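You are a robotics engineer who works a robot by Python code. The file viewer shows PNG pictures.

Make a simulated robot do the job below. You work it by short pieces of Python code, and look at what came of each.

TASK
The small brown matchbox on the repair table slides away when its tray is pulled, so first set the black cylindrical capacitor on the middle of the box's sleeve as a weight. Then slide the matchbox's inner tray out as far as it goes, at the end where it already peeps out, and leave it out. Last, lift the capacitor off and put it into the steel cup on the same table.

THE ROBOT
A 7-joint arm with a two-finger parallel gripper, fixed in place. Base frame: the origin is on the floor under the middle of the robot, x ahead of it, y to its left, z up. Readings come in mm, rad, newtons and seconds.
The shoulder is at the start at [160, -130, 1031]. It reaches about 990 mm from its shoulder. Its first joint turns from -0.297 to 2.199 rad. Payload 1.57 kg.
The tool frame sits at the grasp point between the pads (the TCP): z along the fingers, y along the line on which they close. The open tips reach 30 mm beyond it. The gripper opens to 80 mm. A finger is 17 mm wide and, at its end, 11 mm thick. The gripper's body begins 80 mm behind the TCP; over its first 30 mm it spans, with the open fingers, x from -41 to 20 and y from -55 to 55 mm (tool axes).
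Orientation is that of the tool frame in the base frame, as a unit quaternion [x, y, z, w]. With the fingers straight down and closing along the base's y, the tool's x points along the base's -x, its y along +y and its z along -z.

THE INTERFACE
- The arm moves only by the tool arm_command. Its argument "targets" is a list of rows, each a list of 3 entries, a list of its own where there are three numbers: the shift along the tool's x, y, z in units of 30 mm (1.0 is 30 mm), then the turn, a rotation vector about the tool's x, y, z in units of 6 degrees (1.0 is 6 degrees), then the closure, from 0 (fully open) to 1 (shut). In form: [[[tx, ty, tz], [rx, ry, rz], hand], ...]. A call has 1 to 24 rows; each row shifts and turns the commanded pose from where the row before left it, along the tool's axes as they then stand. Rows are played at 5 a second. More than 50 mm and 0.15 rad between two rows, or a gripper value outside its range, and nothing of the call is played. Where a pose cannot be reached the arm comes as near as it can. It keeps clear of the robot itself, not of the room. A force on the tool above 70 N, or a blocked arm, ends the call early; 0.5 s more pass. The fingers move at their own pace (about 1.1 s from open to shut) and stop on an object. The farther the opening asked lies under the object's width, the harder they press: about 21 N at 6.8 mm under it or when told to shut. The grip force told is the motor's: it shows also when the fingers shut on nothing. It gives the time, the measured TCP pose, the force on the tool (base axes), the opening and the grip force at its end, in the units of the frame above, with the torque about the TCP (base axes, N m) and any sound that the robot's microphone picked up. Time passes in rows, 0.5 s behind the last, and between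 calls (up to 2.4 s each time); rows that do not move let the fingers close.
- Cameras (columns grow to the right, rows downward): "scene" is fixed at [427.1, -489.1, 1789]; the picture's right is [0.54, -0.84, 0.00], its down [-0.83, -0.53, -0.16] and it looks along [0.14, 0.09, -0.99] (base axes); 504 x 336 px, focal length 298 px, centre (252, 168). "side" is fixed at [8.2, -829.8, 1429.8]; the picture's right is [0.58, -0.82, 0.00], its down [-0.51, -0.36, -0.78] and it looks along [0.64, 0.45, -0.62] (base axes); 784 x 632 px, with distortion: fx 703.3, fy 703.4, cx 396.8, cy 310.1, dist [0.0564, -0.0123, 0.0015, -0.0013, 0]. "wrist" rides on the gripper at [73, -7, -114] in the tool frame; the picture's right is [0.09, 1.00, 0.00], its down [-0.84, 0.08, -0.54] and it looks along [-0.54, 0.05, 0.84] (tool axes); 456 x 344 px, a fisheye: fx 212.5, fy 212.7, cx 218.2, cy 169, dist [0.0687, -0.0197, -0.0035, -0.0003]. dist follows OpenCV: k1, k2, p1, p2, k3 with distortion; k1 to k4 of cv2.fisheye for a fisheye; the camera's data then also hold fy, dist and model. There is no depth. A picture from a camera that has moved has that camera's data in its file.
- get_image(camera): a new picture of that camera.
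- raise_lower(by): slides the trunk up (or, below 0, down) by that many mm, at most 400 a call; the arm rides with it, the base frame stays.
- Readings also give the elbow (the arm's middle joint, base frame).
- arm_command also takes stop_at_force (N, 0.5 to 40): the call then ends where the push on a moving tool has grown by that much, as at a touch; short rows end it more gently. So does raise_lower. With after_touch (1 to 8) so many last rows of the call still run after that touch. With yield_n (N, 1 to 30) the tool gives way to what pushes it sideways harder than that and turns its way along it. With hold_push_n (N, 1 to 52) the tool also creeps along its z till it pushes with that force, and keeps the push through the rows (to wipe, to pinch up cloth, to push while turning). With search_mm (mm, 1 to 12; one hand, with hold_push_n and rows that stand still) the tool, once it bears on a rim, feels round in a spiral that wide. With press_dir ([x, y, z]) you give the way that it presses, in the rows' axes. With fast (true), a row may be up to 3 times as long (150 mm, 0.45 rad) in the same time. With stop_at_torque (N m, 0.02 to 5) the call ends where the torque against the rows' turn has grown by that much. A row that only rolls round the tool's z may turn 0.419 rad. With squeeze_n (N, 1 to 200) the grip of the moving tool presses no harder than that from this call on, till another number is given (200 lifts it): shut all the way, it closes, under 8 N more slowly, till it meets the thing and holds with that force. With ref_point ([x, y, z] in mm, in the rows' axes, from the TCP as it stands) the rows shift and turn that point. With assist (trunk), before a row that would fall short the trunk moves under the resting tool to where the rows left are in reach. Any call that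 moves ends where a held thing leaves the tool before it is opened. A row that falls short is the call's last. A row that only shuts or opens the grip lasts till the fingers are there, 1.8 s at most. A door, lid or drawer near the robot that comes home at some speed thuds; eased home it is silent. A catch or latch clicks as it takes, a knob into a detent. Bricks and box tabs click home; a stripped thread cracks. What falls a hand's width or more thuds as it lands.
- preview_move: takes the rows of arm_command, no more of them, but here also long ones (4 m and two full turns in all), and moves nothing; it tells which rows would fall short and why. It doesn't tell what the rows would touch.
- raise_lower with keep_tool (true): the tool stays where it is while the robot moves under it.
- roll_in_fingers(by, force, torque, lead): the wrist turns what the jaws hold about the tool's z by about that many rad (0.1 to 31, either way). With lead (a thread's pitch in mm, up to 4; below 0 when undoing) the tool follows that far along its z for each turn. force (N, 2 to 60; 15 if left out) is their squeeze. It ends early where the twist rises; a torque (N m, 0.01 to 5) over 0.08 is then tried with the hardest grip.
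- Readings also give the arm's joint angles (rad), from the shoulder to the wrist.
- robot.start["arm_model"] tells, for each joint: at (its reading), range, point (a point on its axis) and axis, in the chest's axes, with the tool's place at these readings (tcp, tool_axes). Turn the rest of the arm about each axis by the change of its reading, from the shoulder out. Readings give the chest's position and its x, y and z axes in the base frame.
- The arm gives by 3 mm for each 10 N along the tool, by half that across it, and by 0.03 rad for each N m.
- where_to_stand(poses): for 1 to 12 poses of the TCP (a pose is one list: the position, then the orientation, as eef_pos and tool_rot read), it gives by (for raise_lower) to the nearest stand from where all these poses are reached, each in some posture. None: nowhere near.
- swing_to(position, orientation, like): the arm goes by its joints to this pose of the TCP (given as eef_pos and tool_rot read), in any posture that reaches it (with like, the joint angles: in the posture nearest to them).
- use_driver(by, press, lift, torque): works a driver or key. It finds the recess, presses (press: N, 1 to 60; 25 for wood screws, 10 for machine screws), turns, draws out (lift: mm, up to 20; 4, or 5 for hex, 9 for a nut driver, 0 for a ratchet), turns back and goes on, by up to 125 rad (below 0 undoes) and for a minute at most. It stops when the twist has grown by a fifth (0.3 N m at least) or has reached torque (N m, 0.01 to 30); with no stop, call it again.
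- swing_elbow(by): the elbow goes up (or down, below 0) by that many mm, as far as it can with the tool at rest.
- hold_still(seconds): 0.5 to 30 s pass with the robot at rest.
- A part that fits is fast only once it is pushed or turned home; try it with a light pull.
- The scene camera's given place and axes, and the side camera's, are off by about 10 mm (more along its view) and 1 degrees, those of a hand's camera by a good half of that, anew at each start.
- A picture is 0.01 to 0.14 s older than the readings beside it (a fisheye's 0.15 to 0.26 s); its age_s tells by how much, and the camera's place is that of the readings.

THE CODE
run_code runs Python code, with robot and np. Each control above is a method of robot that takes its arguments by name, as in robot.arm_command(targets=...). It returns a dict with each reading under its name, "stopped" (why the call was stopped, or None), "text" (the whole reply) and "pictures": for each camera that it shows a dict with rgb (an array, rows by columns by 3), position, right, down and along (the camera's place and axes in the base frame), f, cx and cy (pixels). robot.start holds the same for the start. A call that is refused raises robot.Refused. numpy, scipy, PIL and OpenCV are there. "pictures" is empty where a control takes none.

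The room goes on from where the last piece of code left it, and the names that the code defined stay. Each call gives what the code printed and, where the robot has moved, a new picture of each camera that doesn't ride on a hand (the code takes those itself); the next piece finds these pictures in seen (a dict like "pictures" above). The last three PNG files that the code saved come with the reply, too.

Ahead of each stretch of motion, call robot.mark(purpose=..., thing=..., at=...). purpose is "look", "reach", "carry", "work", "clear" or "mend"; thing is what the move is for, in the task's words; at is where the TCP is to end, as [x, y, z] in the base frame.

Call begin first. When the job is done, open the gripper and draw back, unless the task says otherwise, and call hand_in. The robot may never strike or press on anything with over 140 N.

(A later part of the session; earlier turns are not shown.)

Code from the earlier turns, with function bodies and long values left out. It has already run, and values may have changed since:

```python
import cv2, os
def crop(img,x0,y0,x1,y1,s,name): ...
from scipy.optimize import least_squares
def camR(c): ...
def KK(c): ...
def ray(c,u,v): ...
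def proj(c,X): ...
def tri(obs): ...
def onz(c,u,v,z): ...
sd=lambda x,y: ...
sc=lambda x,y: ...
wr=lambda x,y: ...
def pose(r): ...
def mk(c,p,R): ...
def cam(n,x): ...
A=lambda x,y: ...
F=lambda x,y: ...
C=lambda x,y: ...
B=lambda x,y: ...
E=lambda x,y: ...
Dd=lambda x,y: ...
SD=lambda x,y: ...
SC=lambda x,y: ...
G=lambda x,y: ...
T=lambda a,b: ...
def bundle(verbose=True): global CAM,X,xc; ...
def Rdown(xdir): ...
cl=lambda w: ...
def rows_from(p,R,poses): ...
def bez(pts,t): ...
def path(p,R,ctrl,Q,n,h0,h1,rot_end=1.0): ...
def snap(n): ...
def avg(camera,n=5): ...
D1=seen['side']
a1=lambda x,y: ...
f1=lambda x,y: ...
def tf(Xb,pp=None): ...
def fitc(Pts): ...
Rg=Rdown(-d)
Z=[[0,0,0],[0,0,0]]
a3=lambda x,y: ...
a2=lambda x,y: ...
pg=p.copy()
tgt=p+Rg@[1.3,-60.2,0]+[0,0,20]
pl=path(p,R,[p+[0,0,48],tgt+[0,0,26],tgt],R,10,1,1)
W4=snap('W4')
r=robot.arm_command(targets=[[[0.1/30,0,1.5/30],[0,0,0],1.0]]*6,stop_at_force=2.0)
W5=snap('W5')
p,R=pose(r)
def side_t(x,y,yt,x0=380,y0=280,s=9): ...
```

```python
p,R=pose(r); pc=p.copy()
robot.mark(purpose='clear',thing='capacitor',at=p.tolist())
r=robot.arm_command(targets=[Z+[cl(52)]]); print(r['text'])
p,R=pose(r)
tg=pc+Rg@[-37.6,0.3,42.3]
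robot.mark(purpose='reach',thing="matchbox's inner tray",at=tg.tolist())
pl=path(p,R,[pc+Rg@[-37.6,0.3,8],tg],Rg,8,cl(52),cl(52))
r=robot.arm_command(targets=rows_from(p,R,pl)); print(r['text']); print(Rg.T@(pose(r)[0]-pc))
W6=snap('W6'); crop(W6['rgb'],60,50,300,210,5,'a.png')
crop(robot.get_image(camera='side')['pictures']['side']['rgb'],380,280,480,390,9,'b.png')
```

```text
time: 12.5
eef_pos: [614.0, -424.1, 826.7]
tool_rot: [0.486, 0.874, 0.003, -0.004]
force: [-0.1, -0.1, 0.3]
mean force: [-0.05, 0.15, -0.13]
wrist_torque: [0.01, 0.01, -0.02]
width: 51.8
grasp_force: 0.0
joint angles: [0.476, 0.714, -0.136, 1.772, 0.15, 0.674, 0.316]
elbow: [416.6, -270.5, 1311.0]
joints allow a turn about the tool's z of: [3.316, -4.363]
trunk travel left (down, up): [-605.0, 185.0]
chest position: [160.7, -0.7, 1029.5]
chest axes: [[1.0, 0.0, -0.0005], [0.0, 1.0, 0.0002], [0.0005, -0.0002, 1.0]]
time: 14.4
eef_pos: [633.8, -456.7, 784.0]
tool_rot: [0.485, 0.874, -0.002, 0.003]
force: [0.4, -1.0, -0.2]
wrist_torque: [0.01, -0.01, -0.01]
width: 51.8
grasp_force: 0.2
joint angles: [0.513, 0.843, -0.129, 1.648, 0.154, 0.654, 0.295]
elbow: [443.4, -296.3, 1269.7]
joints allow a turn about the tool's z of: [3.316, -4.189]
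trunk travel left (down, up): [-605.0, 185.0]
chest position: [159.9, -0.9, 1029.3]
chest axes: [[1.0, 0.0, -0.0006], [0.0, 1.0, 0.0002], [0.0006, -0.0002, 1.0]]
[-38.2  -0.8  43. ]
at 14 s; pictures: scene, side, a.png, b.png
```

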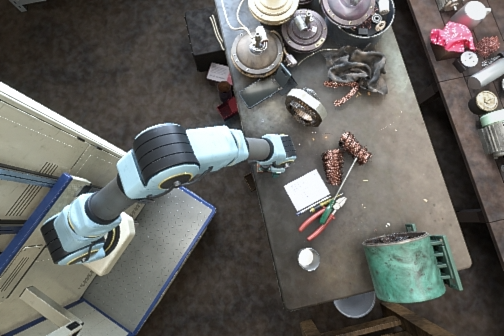

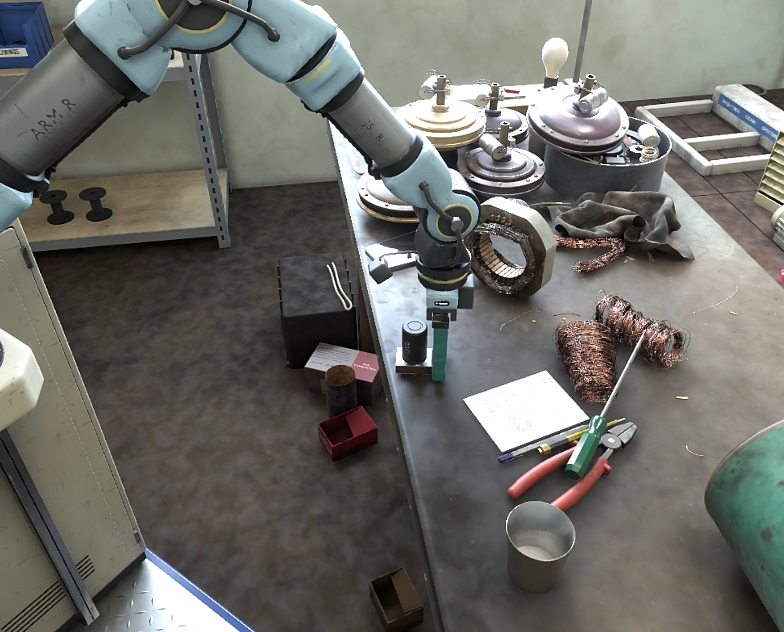

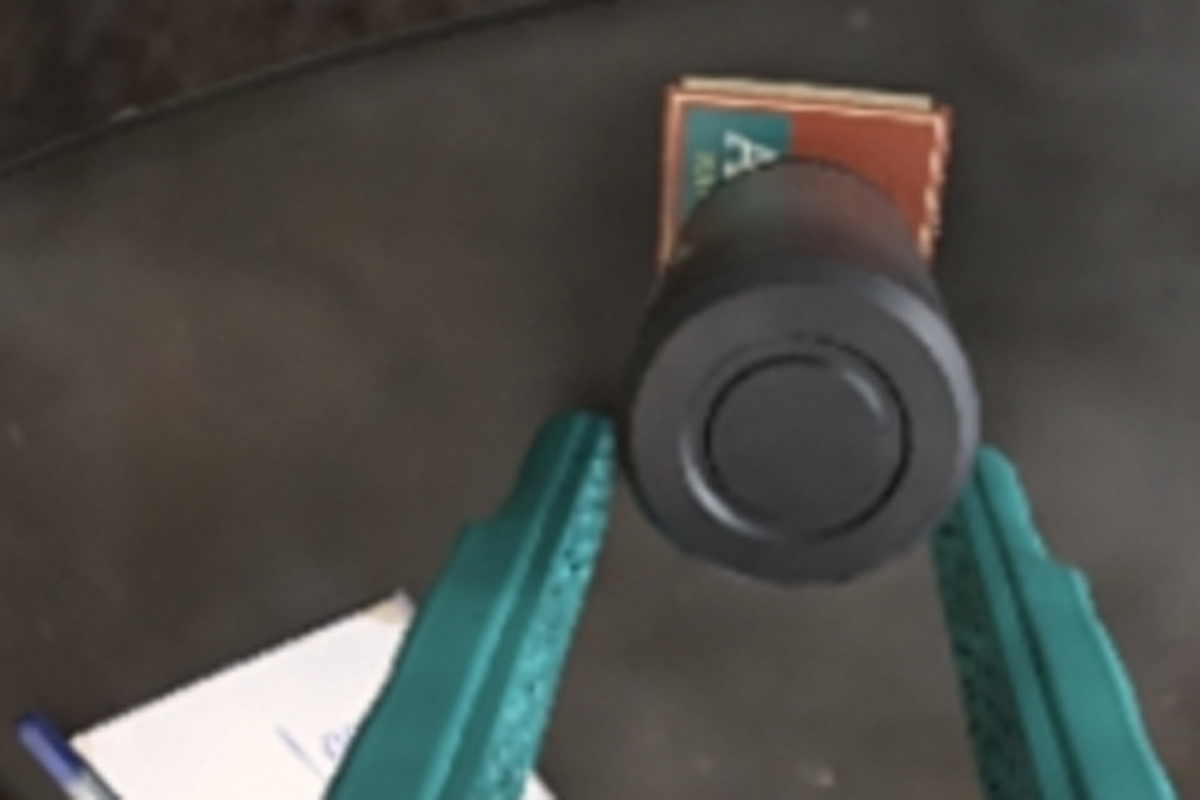

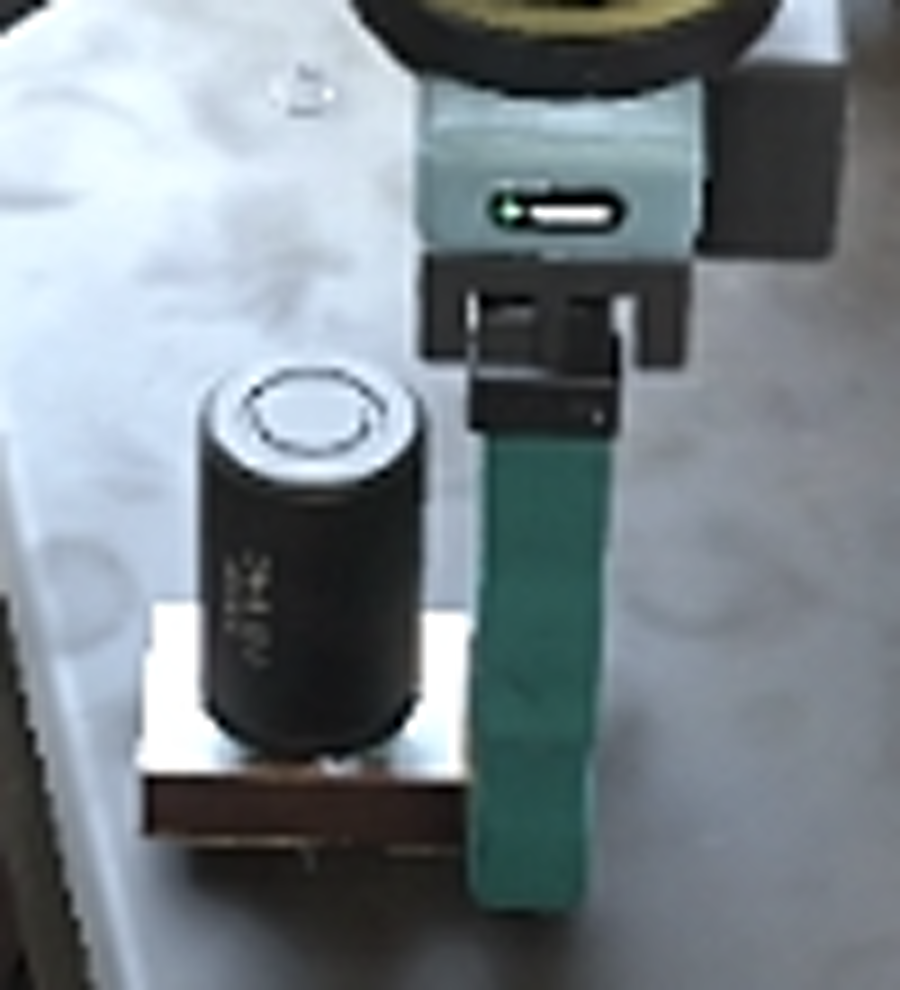

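```python
r=robot.arm_command(targets=[Z+[1.0],Z+[1.0]],squeeze_n=4); print(r['text']); print(Rg.T@(pose(r)[0]-pc))
W7=snap('W7'); crop(W7['rgb'],60,50,300,210,5,'a.png')
D7=robot.get_image(camera='side')['pictures']['side']; crop(D7['rgb'],380,280,480,390,9,'b.png')
```

```text
time: 16.2
eef_pos: [635.9, -455.5, 784.7]
tool_rot: [0.485, 0.874, -0.003, 0.002]
force: [0.1, -0.2, -0.2]
mean force: [-0.13, -0.13, 0.01]
wrist_torque: [0.0, 0.02, 0.05]
width: 34.7
grasp_force: 4.0
joint angles: [0.51, 0.845, -0.129, 1.644, 0.152, 0.66, 0.297]
elbow: [442.6, -293.0, 1269.3]
joints allow a turn about the tool's z of: [3.316, -4.189]
trunk travel left (down, up): [-605.0, 185.0]
chest position: [159.9, -0.9, 1029.3]
chest axes: [[1.0, 0.0, -0.0006], [0.0, 1.0, 0.0002], [0.0006, -0.0002, 1.0]]
[-38.3    1.62  42.3 ]
at 16 s; pictures: scene, side, a.png, b.png
```

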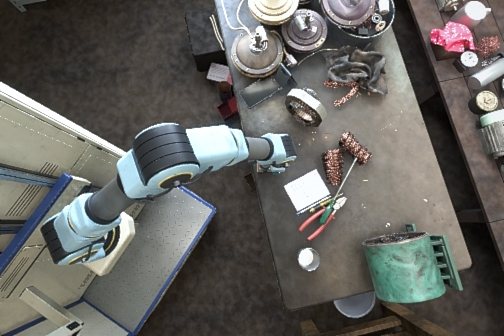

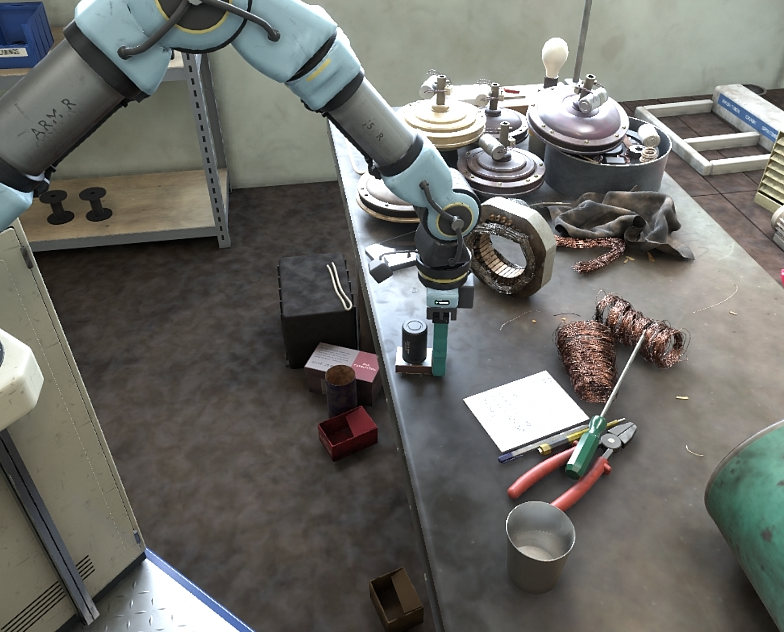

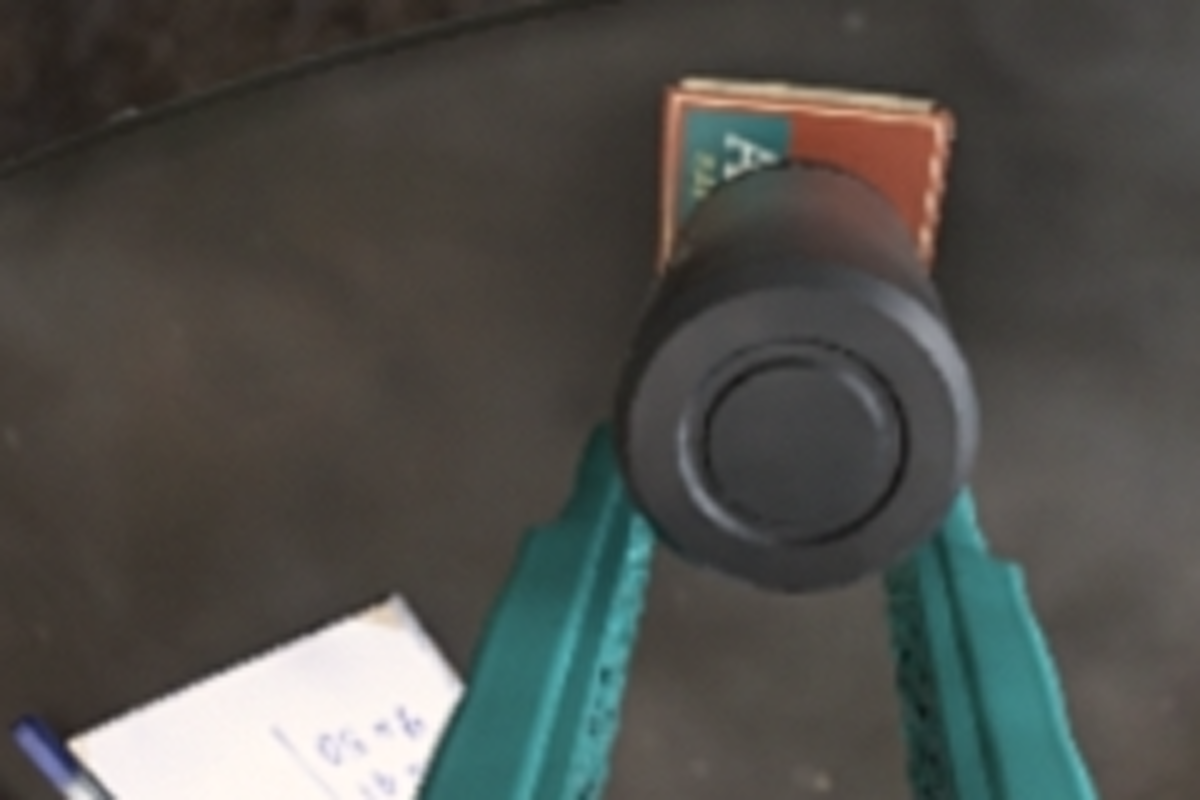

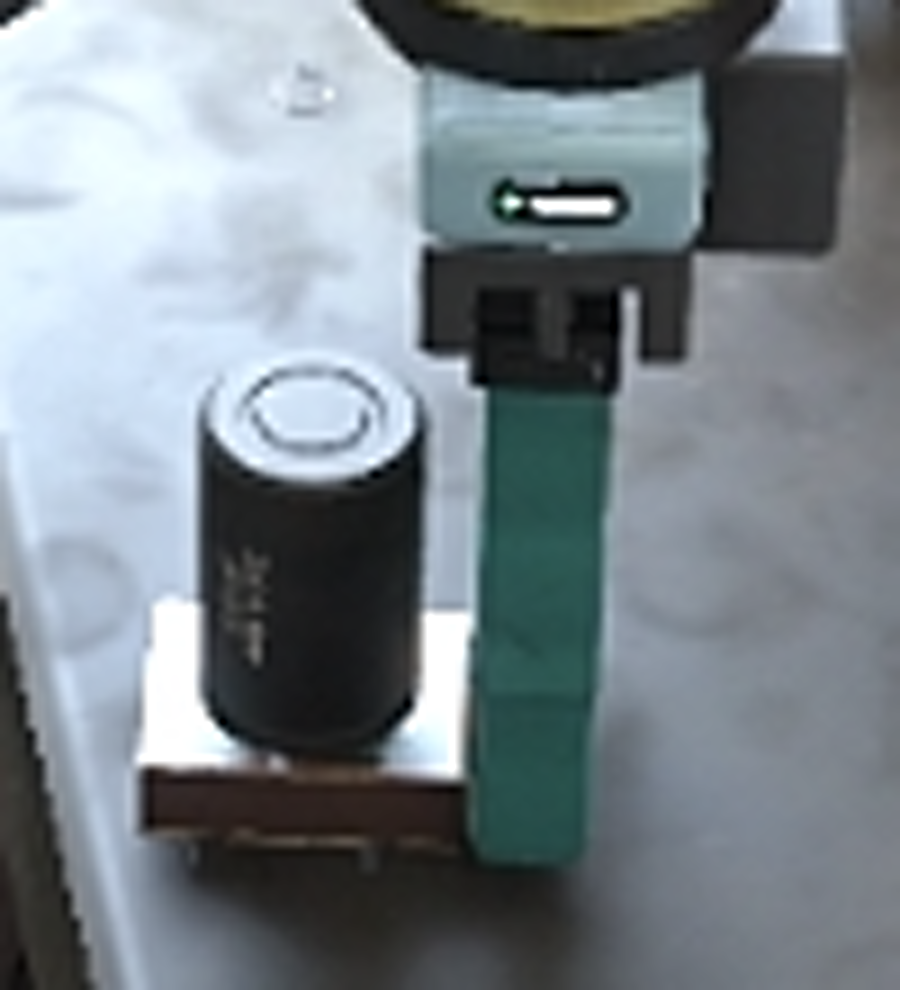

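```python
p,R=pose(r); pt=p.copy()
robot.mark(purpose='work',thing="matchbox's inner tray",at=(p+Rg@[-28,0,0]).tolist())
r=robot.arm_command(targets=[[[-s/30,0,0],[0,0,0],1.0] for s in (1,2,3,3,3,3,3,2)],stop_at_force=3); print(r['text']); print(Rg.T@(pose(r)[0]-pt))
W8=snap('W8'); crop(W8['rgb'],60,30,300,190,5,'a.png')
D8=robot.get_image(camera='side')['pictures']['side']; crop(D8['rgb'],380,280,480,390,9,'b.png')
```

```text
time: 18.1
eef_pos: [645.6, -472.2, 783.3]
tool_rot: [0.486, 0.874, -0.002, 0.0]
force: [0.0, 0.5, 1.6]
wrist_torque: [0.05, 0.01, 0.02]
width: 34.8
grasp_force: 4.3
joint angles: [0.527, 0.878, -0.129, 1.567, 0.15, 0.705, 0.29]
elbow: [445.0, -303.2, 1256.2]
joints allow a turn about the tool's z of: [3.316, -4.189]
trunk travel left (down, up): [-605.0, 185.0]
chest position: [159.9, -0.9, 1029.3]
chest axes: [[1.0, 0.0, -0.0005], [0.0, 1.0, 0.0002], [0.0005, -0.0002, 1.0]]
[-19.3   -0.64   1.4 ]
at 18 s; pictures: scene, side, a.png, b.png
```

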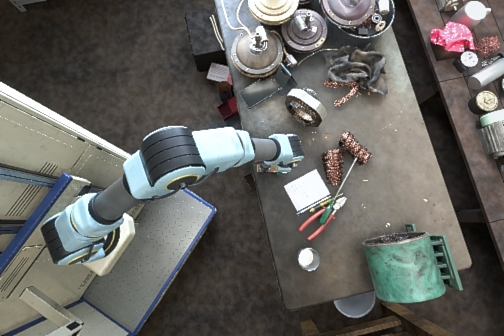

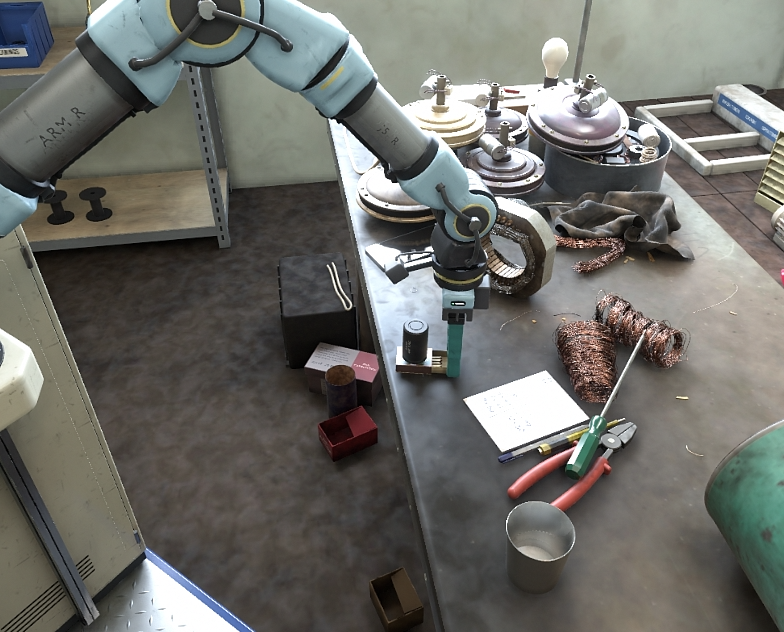

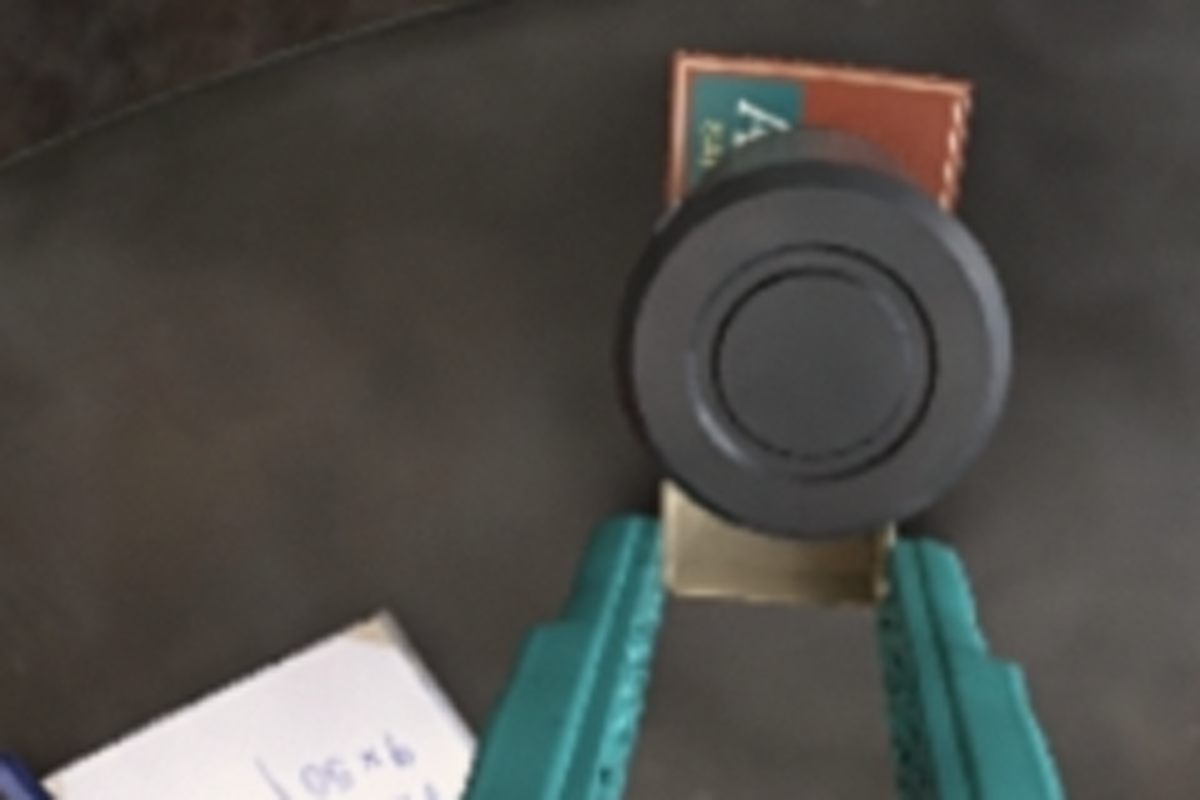

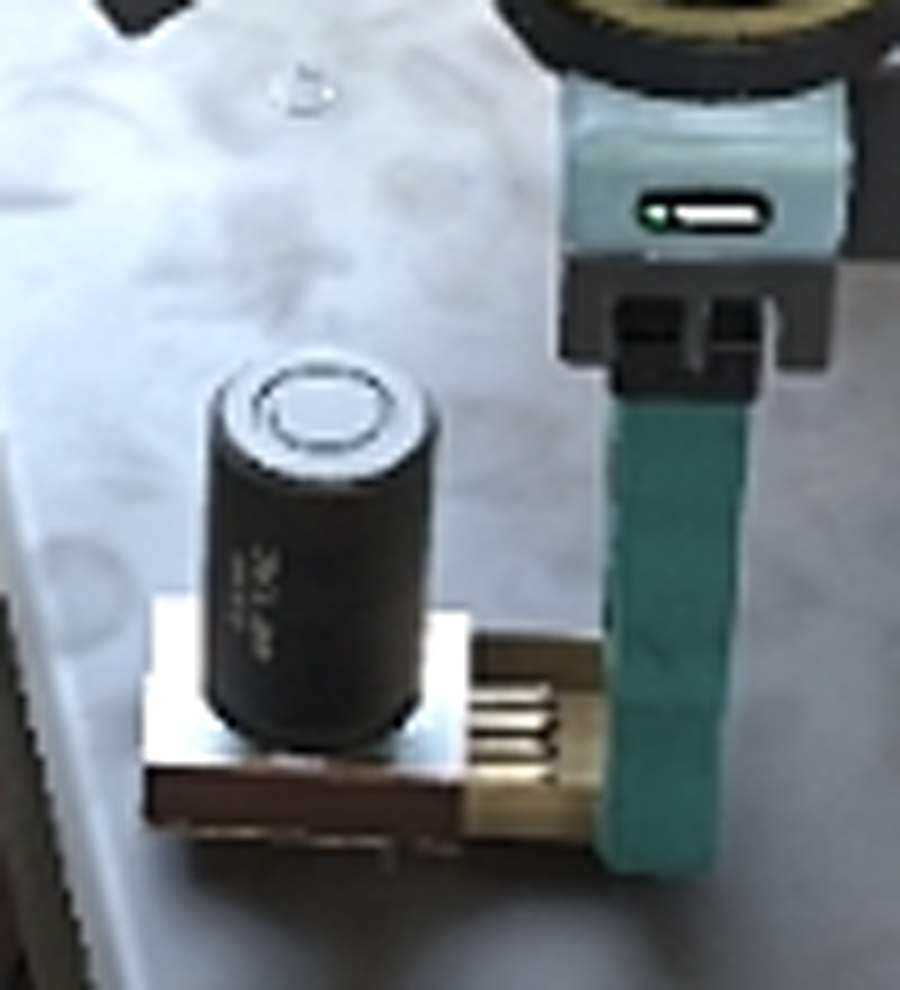

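```python
r=robot.arm_command(targets=[[[-s/30,0,-u/30],[0,0,0],1.0] for s,u in ((1.5,.5),(2,.3),(2,.1),(2,0),(1.5,0))],stop_at_force=3); print(r['text']); print(Rg.T@(pose(r)[0]-pt))
W9=snap('W9'); crop(W9['rgb'],60,20,300,180,5,'a.png')
D9=robot.get_image(camera='side')['pictures']['side']; crop(D9['rgb'],380,280,480,390,9,'b.png')
```

```text
time: 19.4
eef_pos: [651.5, -480.0, 785.0]
tool_rot: [0.486, 0.874, -0.002, 0.0]
force: [-0.2, 0.1, 0.0]
wrist_torque: [0.0, -0.06, 0.0]
width: 34.8
grasp_force: 4.4
joint angles: [0.532, 0.892, -0.131, 1.534, 0.148, 0.723, 0.288]
elbow: [449.5, -307.8, 1254.5]
joints allow a turn about the tool's z of: [3.316, -4.014]
trunk travel left (down, up): [-605.0, 185.0]
chest position: [159.9, -0.9, 1029.3]
chest axes: [[1.0, 0.0, -0.0006], [0.0, 1.0, 0.0003], [0.0006, -0.0003, 1.0]]
[-29.04   0.22  -0.3 ]
at 19 s; pictures: scene, side, a.png, b.png
```

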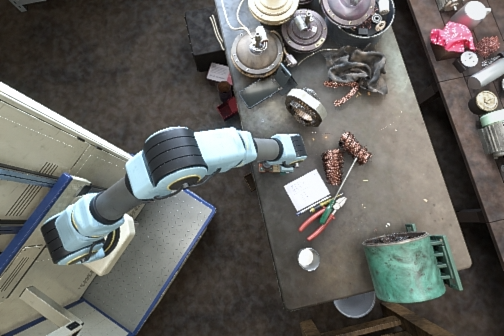

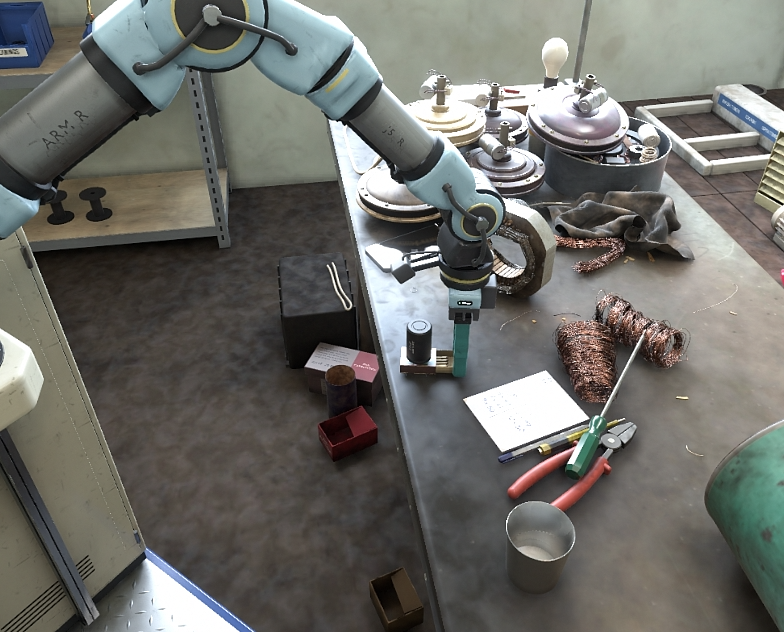

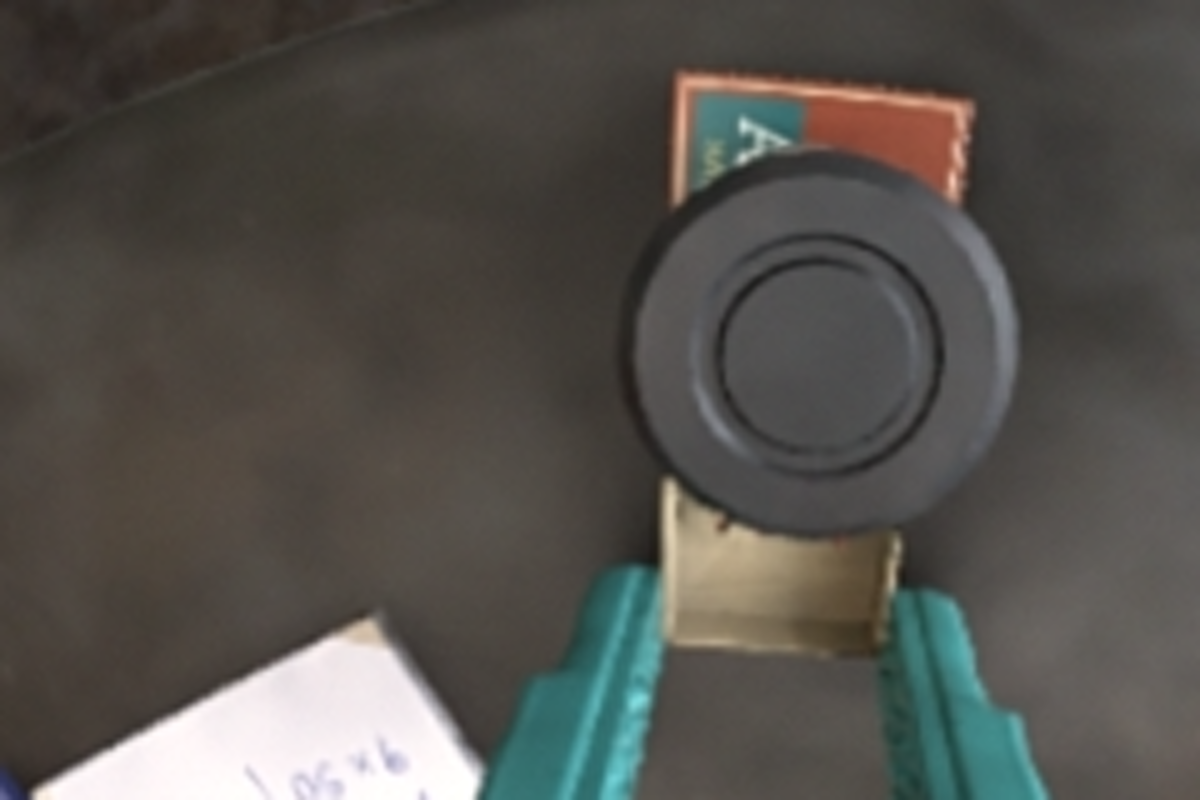

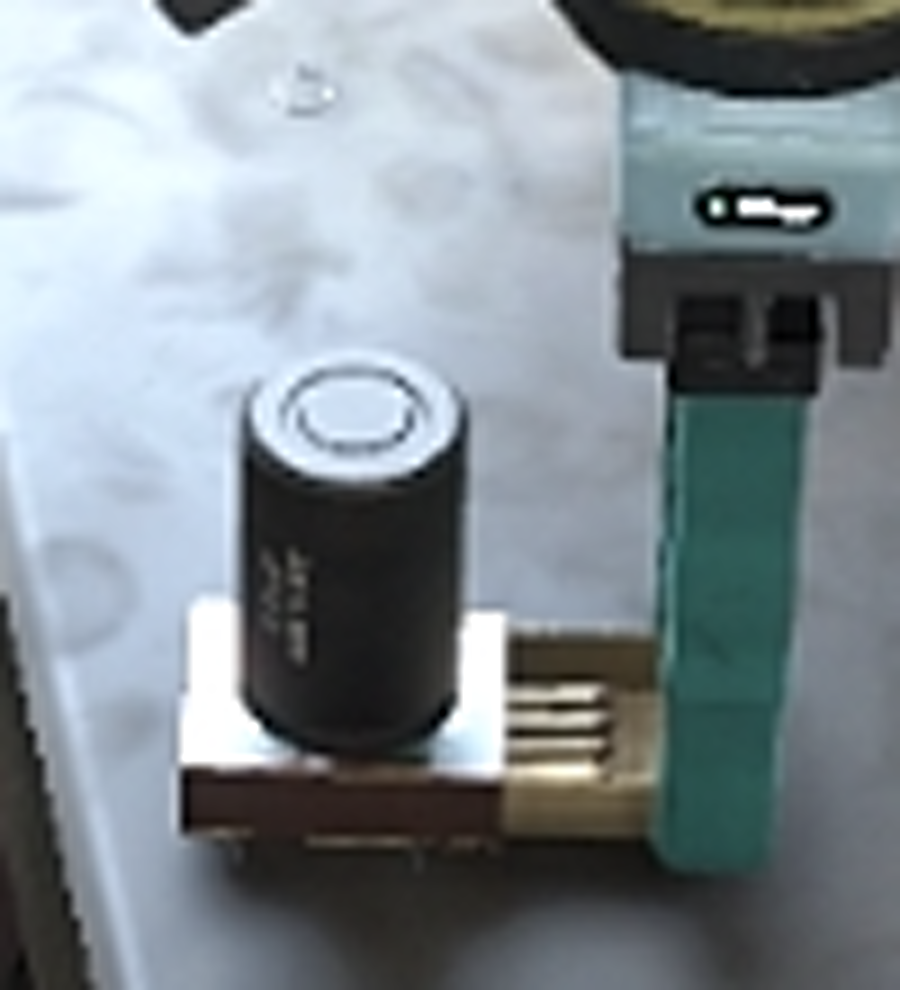

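```python
D9=avg('side',6)
def shift(a,b,box,guess):
    x0,y0,x1,y1=box
    ga=cv2.GaussianBlur(a['rgb'].astype(np.float32).mean(2),(0,0),.7); gb=cv2.GaussianBlur(b['rgb'].astype(np.float32).mean(2),(0,0),.7)
    from scipy.ndimage import map_coordinates
    yy,xx=np.mgrid[y0:y1,x0:x1]; t=ga[y0:y1,x0:x1]
    f=lambda s:(map_coordinates(gb[250:420,350:520],[yy+s[1]-250,xx+s[0]-350],order=3).astype(float)*s[2]+s[3]-t).ravel()
    return least_squares(f,[guess,0.1,1,0.1],diff_step=1e-2).x[:2]
for nm,b,g0 in (('D8',D8,.6),('D9',D9,4.4)):
    print(nm,'cap top',shift(D7,b,(400,320,430,336),g0),'cap bottom',shift(D7,b,(400,354,429,363),g0),'sleeve left',shift(D7,b,(392,361,401,375),g0))
print('D1->D7 sleeve left',shift(D1,D7,(392,361,401,375),.1),'D1->D9',shift(D1,D9,(392,361,401,375),4.4),'right',shift(D1,D9,(426,364,437,375),4.4))
print('matches D8->D9',shift(D8,D9,(438,354,445,368),6))
crop(D9['rgb'],390,310,480,385,12,'b.png')
```

```text
[array([   8.2, -829.8, 1429.8]), array([   8.2, -829.8, 1429.8])]
D8 cap top [ 1.2 -0.2] cap bottom [ 0.34 -0.22] sleeve left [ 0.35 -0.35]
D9 cap top [4.59 0.01] cap bottom [ 4.48 -0.06] sleeve left [ 4.45 -0.06]
D1->D7 sleeve left [-0.1  -0.56] D1->D9 [ 4.32 -0.63] right [ 4.52 -0.55]
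matches D8->D9 [ 6.15 -0.16]
at 19 s; pictures: b.png
```

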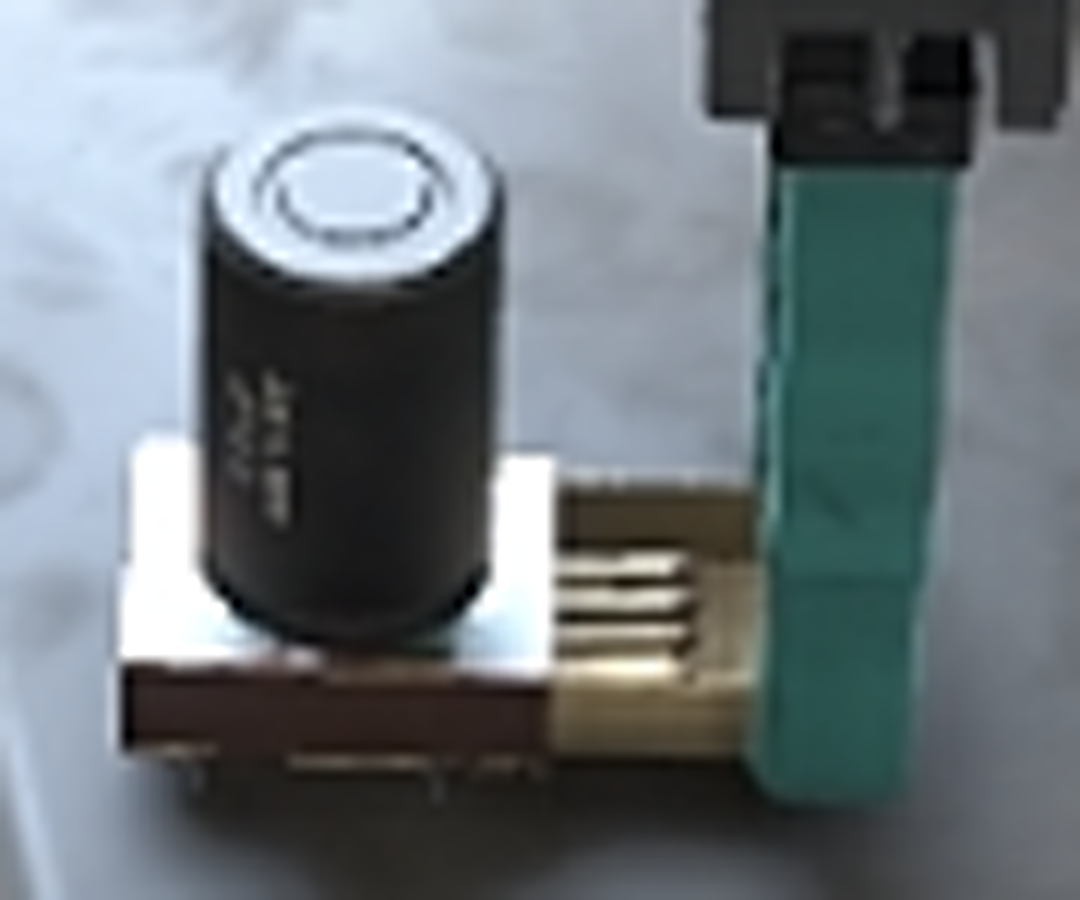

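```python
robot.mark(purpose='work',thing="matchbox's inner tray",at=(pt+Rg@[-32.5,0,.6]).tolist())
r=robot.arm_command(targets=[[[-s/30,0,u/30],[0,0,0],1.0] for s,u in ((.3,.7),(1.2,.1),(1.2,0),(.8,0))],stop_at_force=3); print(r['text']); print(Rg.T@(pose(r)[0]-pt))
W10=snap('W10'); crop(W10['rgb'],60,20,300,180,5,'a.png')
D10=avg('side',4); crop(D10['rgb'],390,310,480,385,12,'b.png')
print('cap top',shift(D9,D10,(404,320,434,336),1.5),'sleeve left',shift(D9,D10,(396,361,405,375),1.5),'matches',shift(D9,D10,(443,354,451,368),2),'finger',shift(D9,D10,(459,365,470,380),2))
```

```text
time: 20.6
eef_pos: [651.8, -483.6, 785.1]
tool_rot: [0.486, 0.874, -0.003, 0.001]
force: [-0.1, 0.6, 0.5]
wrist_torque: [0.01, 0.01, -0.01]
width: 34.8
grasp_force: 4.4
joint angles: [0.536, 0.899, -0.131, 1.522, 0.148, 0.728, 0.286]
elbow: [447.9, -308.0, 1252.0]
joints allow a turn about the tool's z of: [3.316, -4.014]
trunk travel left (down, up): [-605.0, 185.0]
chest position: [159.9, -0.9, 1029.3]
chest axes: [[1.0, 0.0, -0.0006], [0.0, 1.0, 0.0003], [0.0006, -0.0003, 1.0]]
[-32.25  -1.44  -0.4 ]
[array([   8.2, -829.8, 1429.8]), array([   8.2, -829.8, 1429.8])]
cap top [3.34 0.18] sleeve left [ 2.51 -0.01] matches [2.65 0.62] finger [2.76 0.5 ]
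at 21 s; pictures: scene, side, a.png, b.png
```

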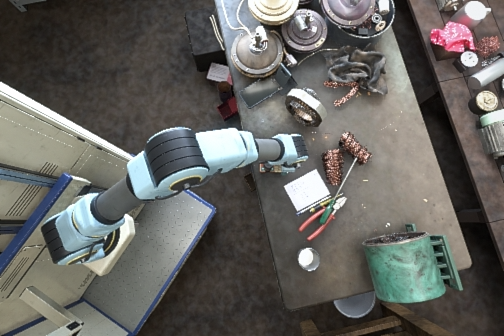

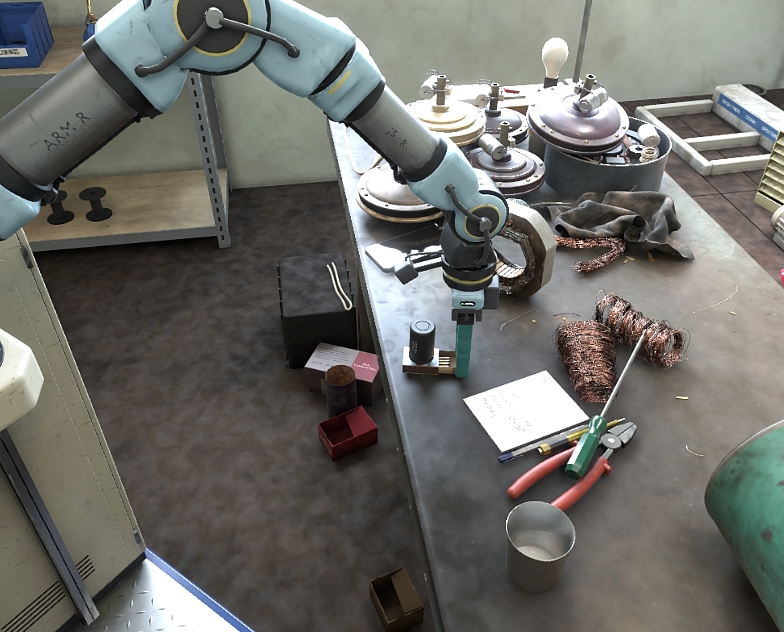

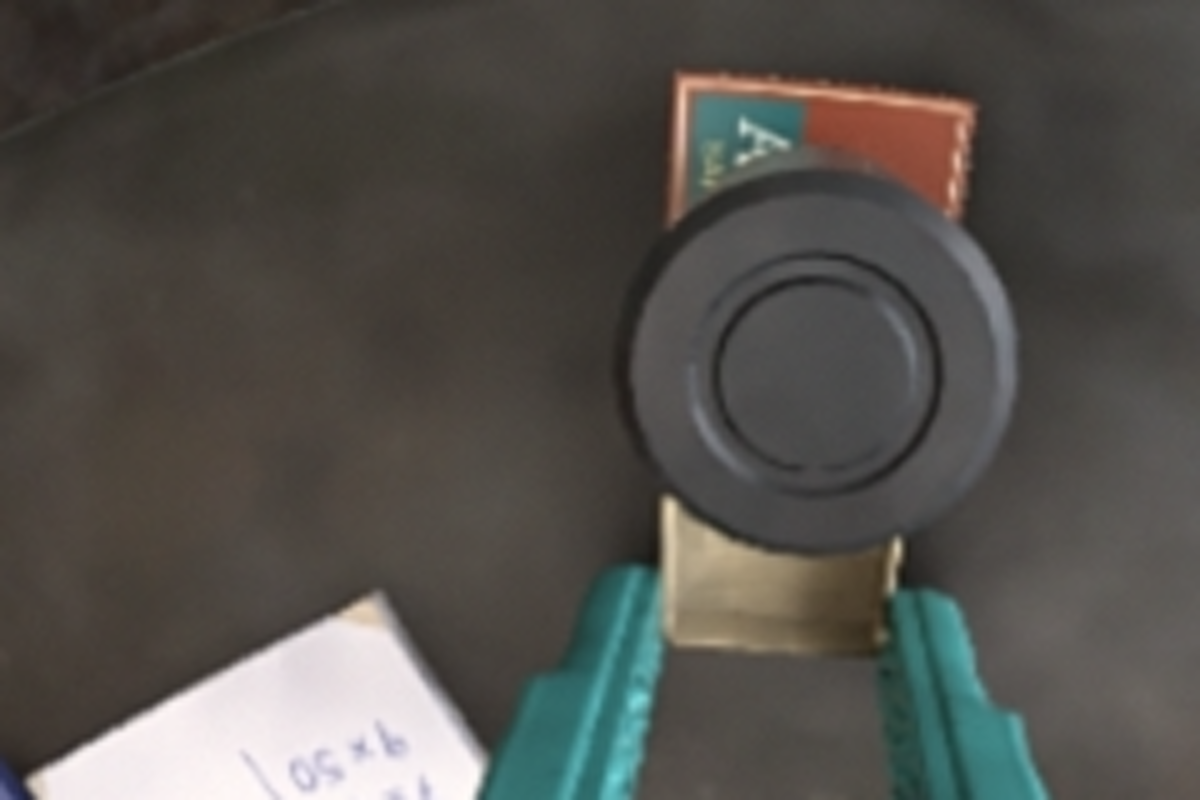

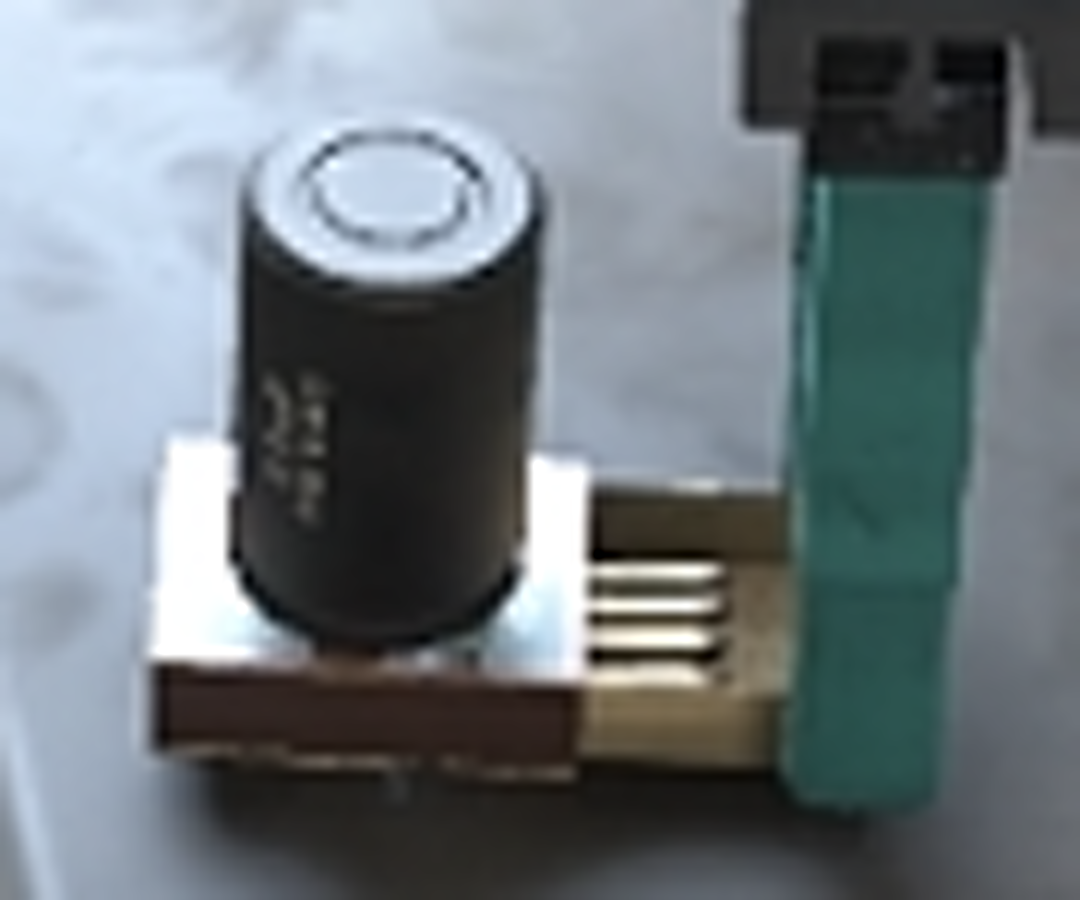

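```python
p,R=pose(r)
robot.mark(purpose='clear',thing="matchbox's inner tray",at=p.tolist())
r=robot.arm_command(targets=[Z+[cl(52)]]); print(r['text'])
p=(p+pose(r)[0])/2
tg=pc+Rg@[-12.0,0.7,-11]
robot.mark(purpose='reach',thing='capacitor',at=tg.tolist())
pl=path(p,Rg,[p+Rg@[12,0,-45],tg],Rg,8,cl(52),cl(52))
r=robot.arm_command(targets=rows_from(p,Rg,pl)); print(r['text']); print(Rg.T@(pose(r)[0]-pc))
W11=snap('W11'); crop(W11['rgb'],60,50,300,210,5,'a.png')
D11=avg('side',3); crop(D11['rgb'],380,280,480,390,9,'b.png')
```

```text
time: 21.1
eef_pos: [653.3, -483.1, 783.9]
tool_rot: [0.486, 0.874, -0.003, 0.001]
force: [0.3, 0.9, -0.2]
mean force: [-0.23, 0.11, -0.13]
wrist_torque: [0.02, 0.01, 0.0]
width: 52.1
grasp_force: 0.0
joint angles: [0.536, 0.901, -0.131, 1.518, 0.148, 0.73, 0.286]
elbow: [451.5, -308.8, 1248.5]
joints allow a turn about the tool's z of: [3.316, -4.014]
trunk travel left (down, up): [-605.0, 185.0]
chest position: [159.9, -0.9, 1029.3]
chest axes: [[1.0, 0.0, -0.0006], [0.0, 1.0, 0.0003], [0.0006, -0.0003, 1.0]]
time: 23.1
eef_pos: [622.2, -433.7, 838.0]
tool_rot: [0.486, 0.874, -0.003, 0.001]
force: [-0.1, -0.5, 1.0]
wrist_torque: [0.01, -0.02, 0.02]
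width: 52.1
grasp_force: 0.1
joint angles: [0.476, 0.709, -0.143, 1.737, 0.138, 0.703, 0.325]
elbow: [415.3, -268.8, 1309.3]
joints allow a turn about the tool's z of: [3.316, -4.189]
trunk travel left (down, up): [-605.0, 185.0]
chest position: [159.9, -0.8, 1029.3]
chest axes: [[1.0, 0.0, -0.0006], [0.0, 1.0, 0.0002], [0.0006, -0.0002, 1.0]]
[-12.55   1.58 -11.  ]
[array([   8.2, -829.8, 1429.8]), array([   8.2, -829.8, 1429.8])]
at 23 s; pictures: scene, side, a.png, b.png
```

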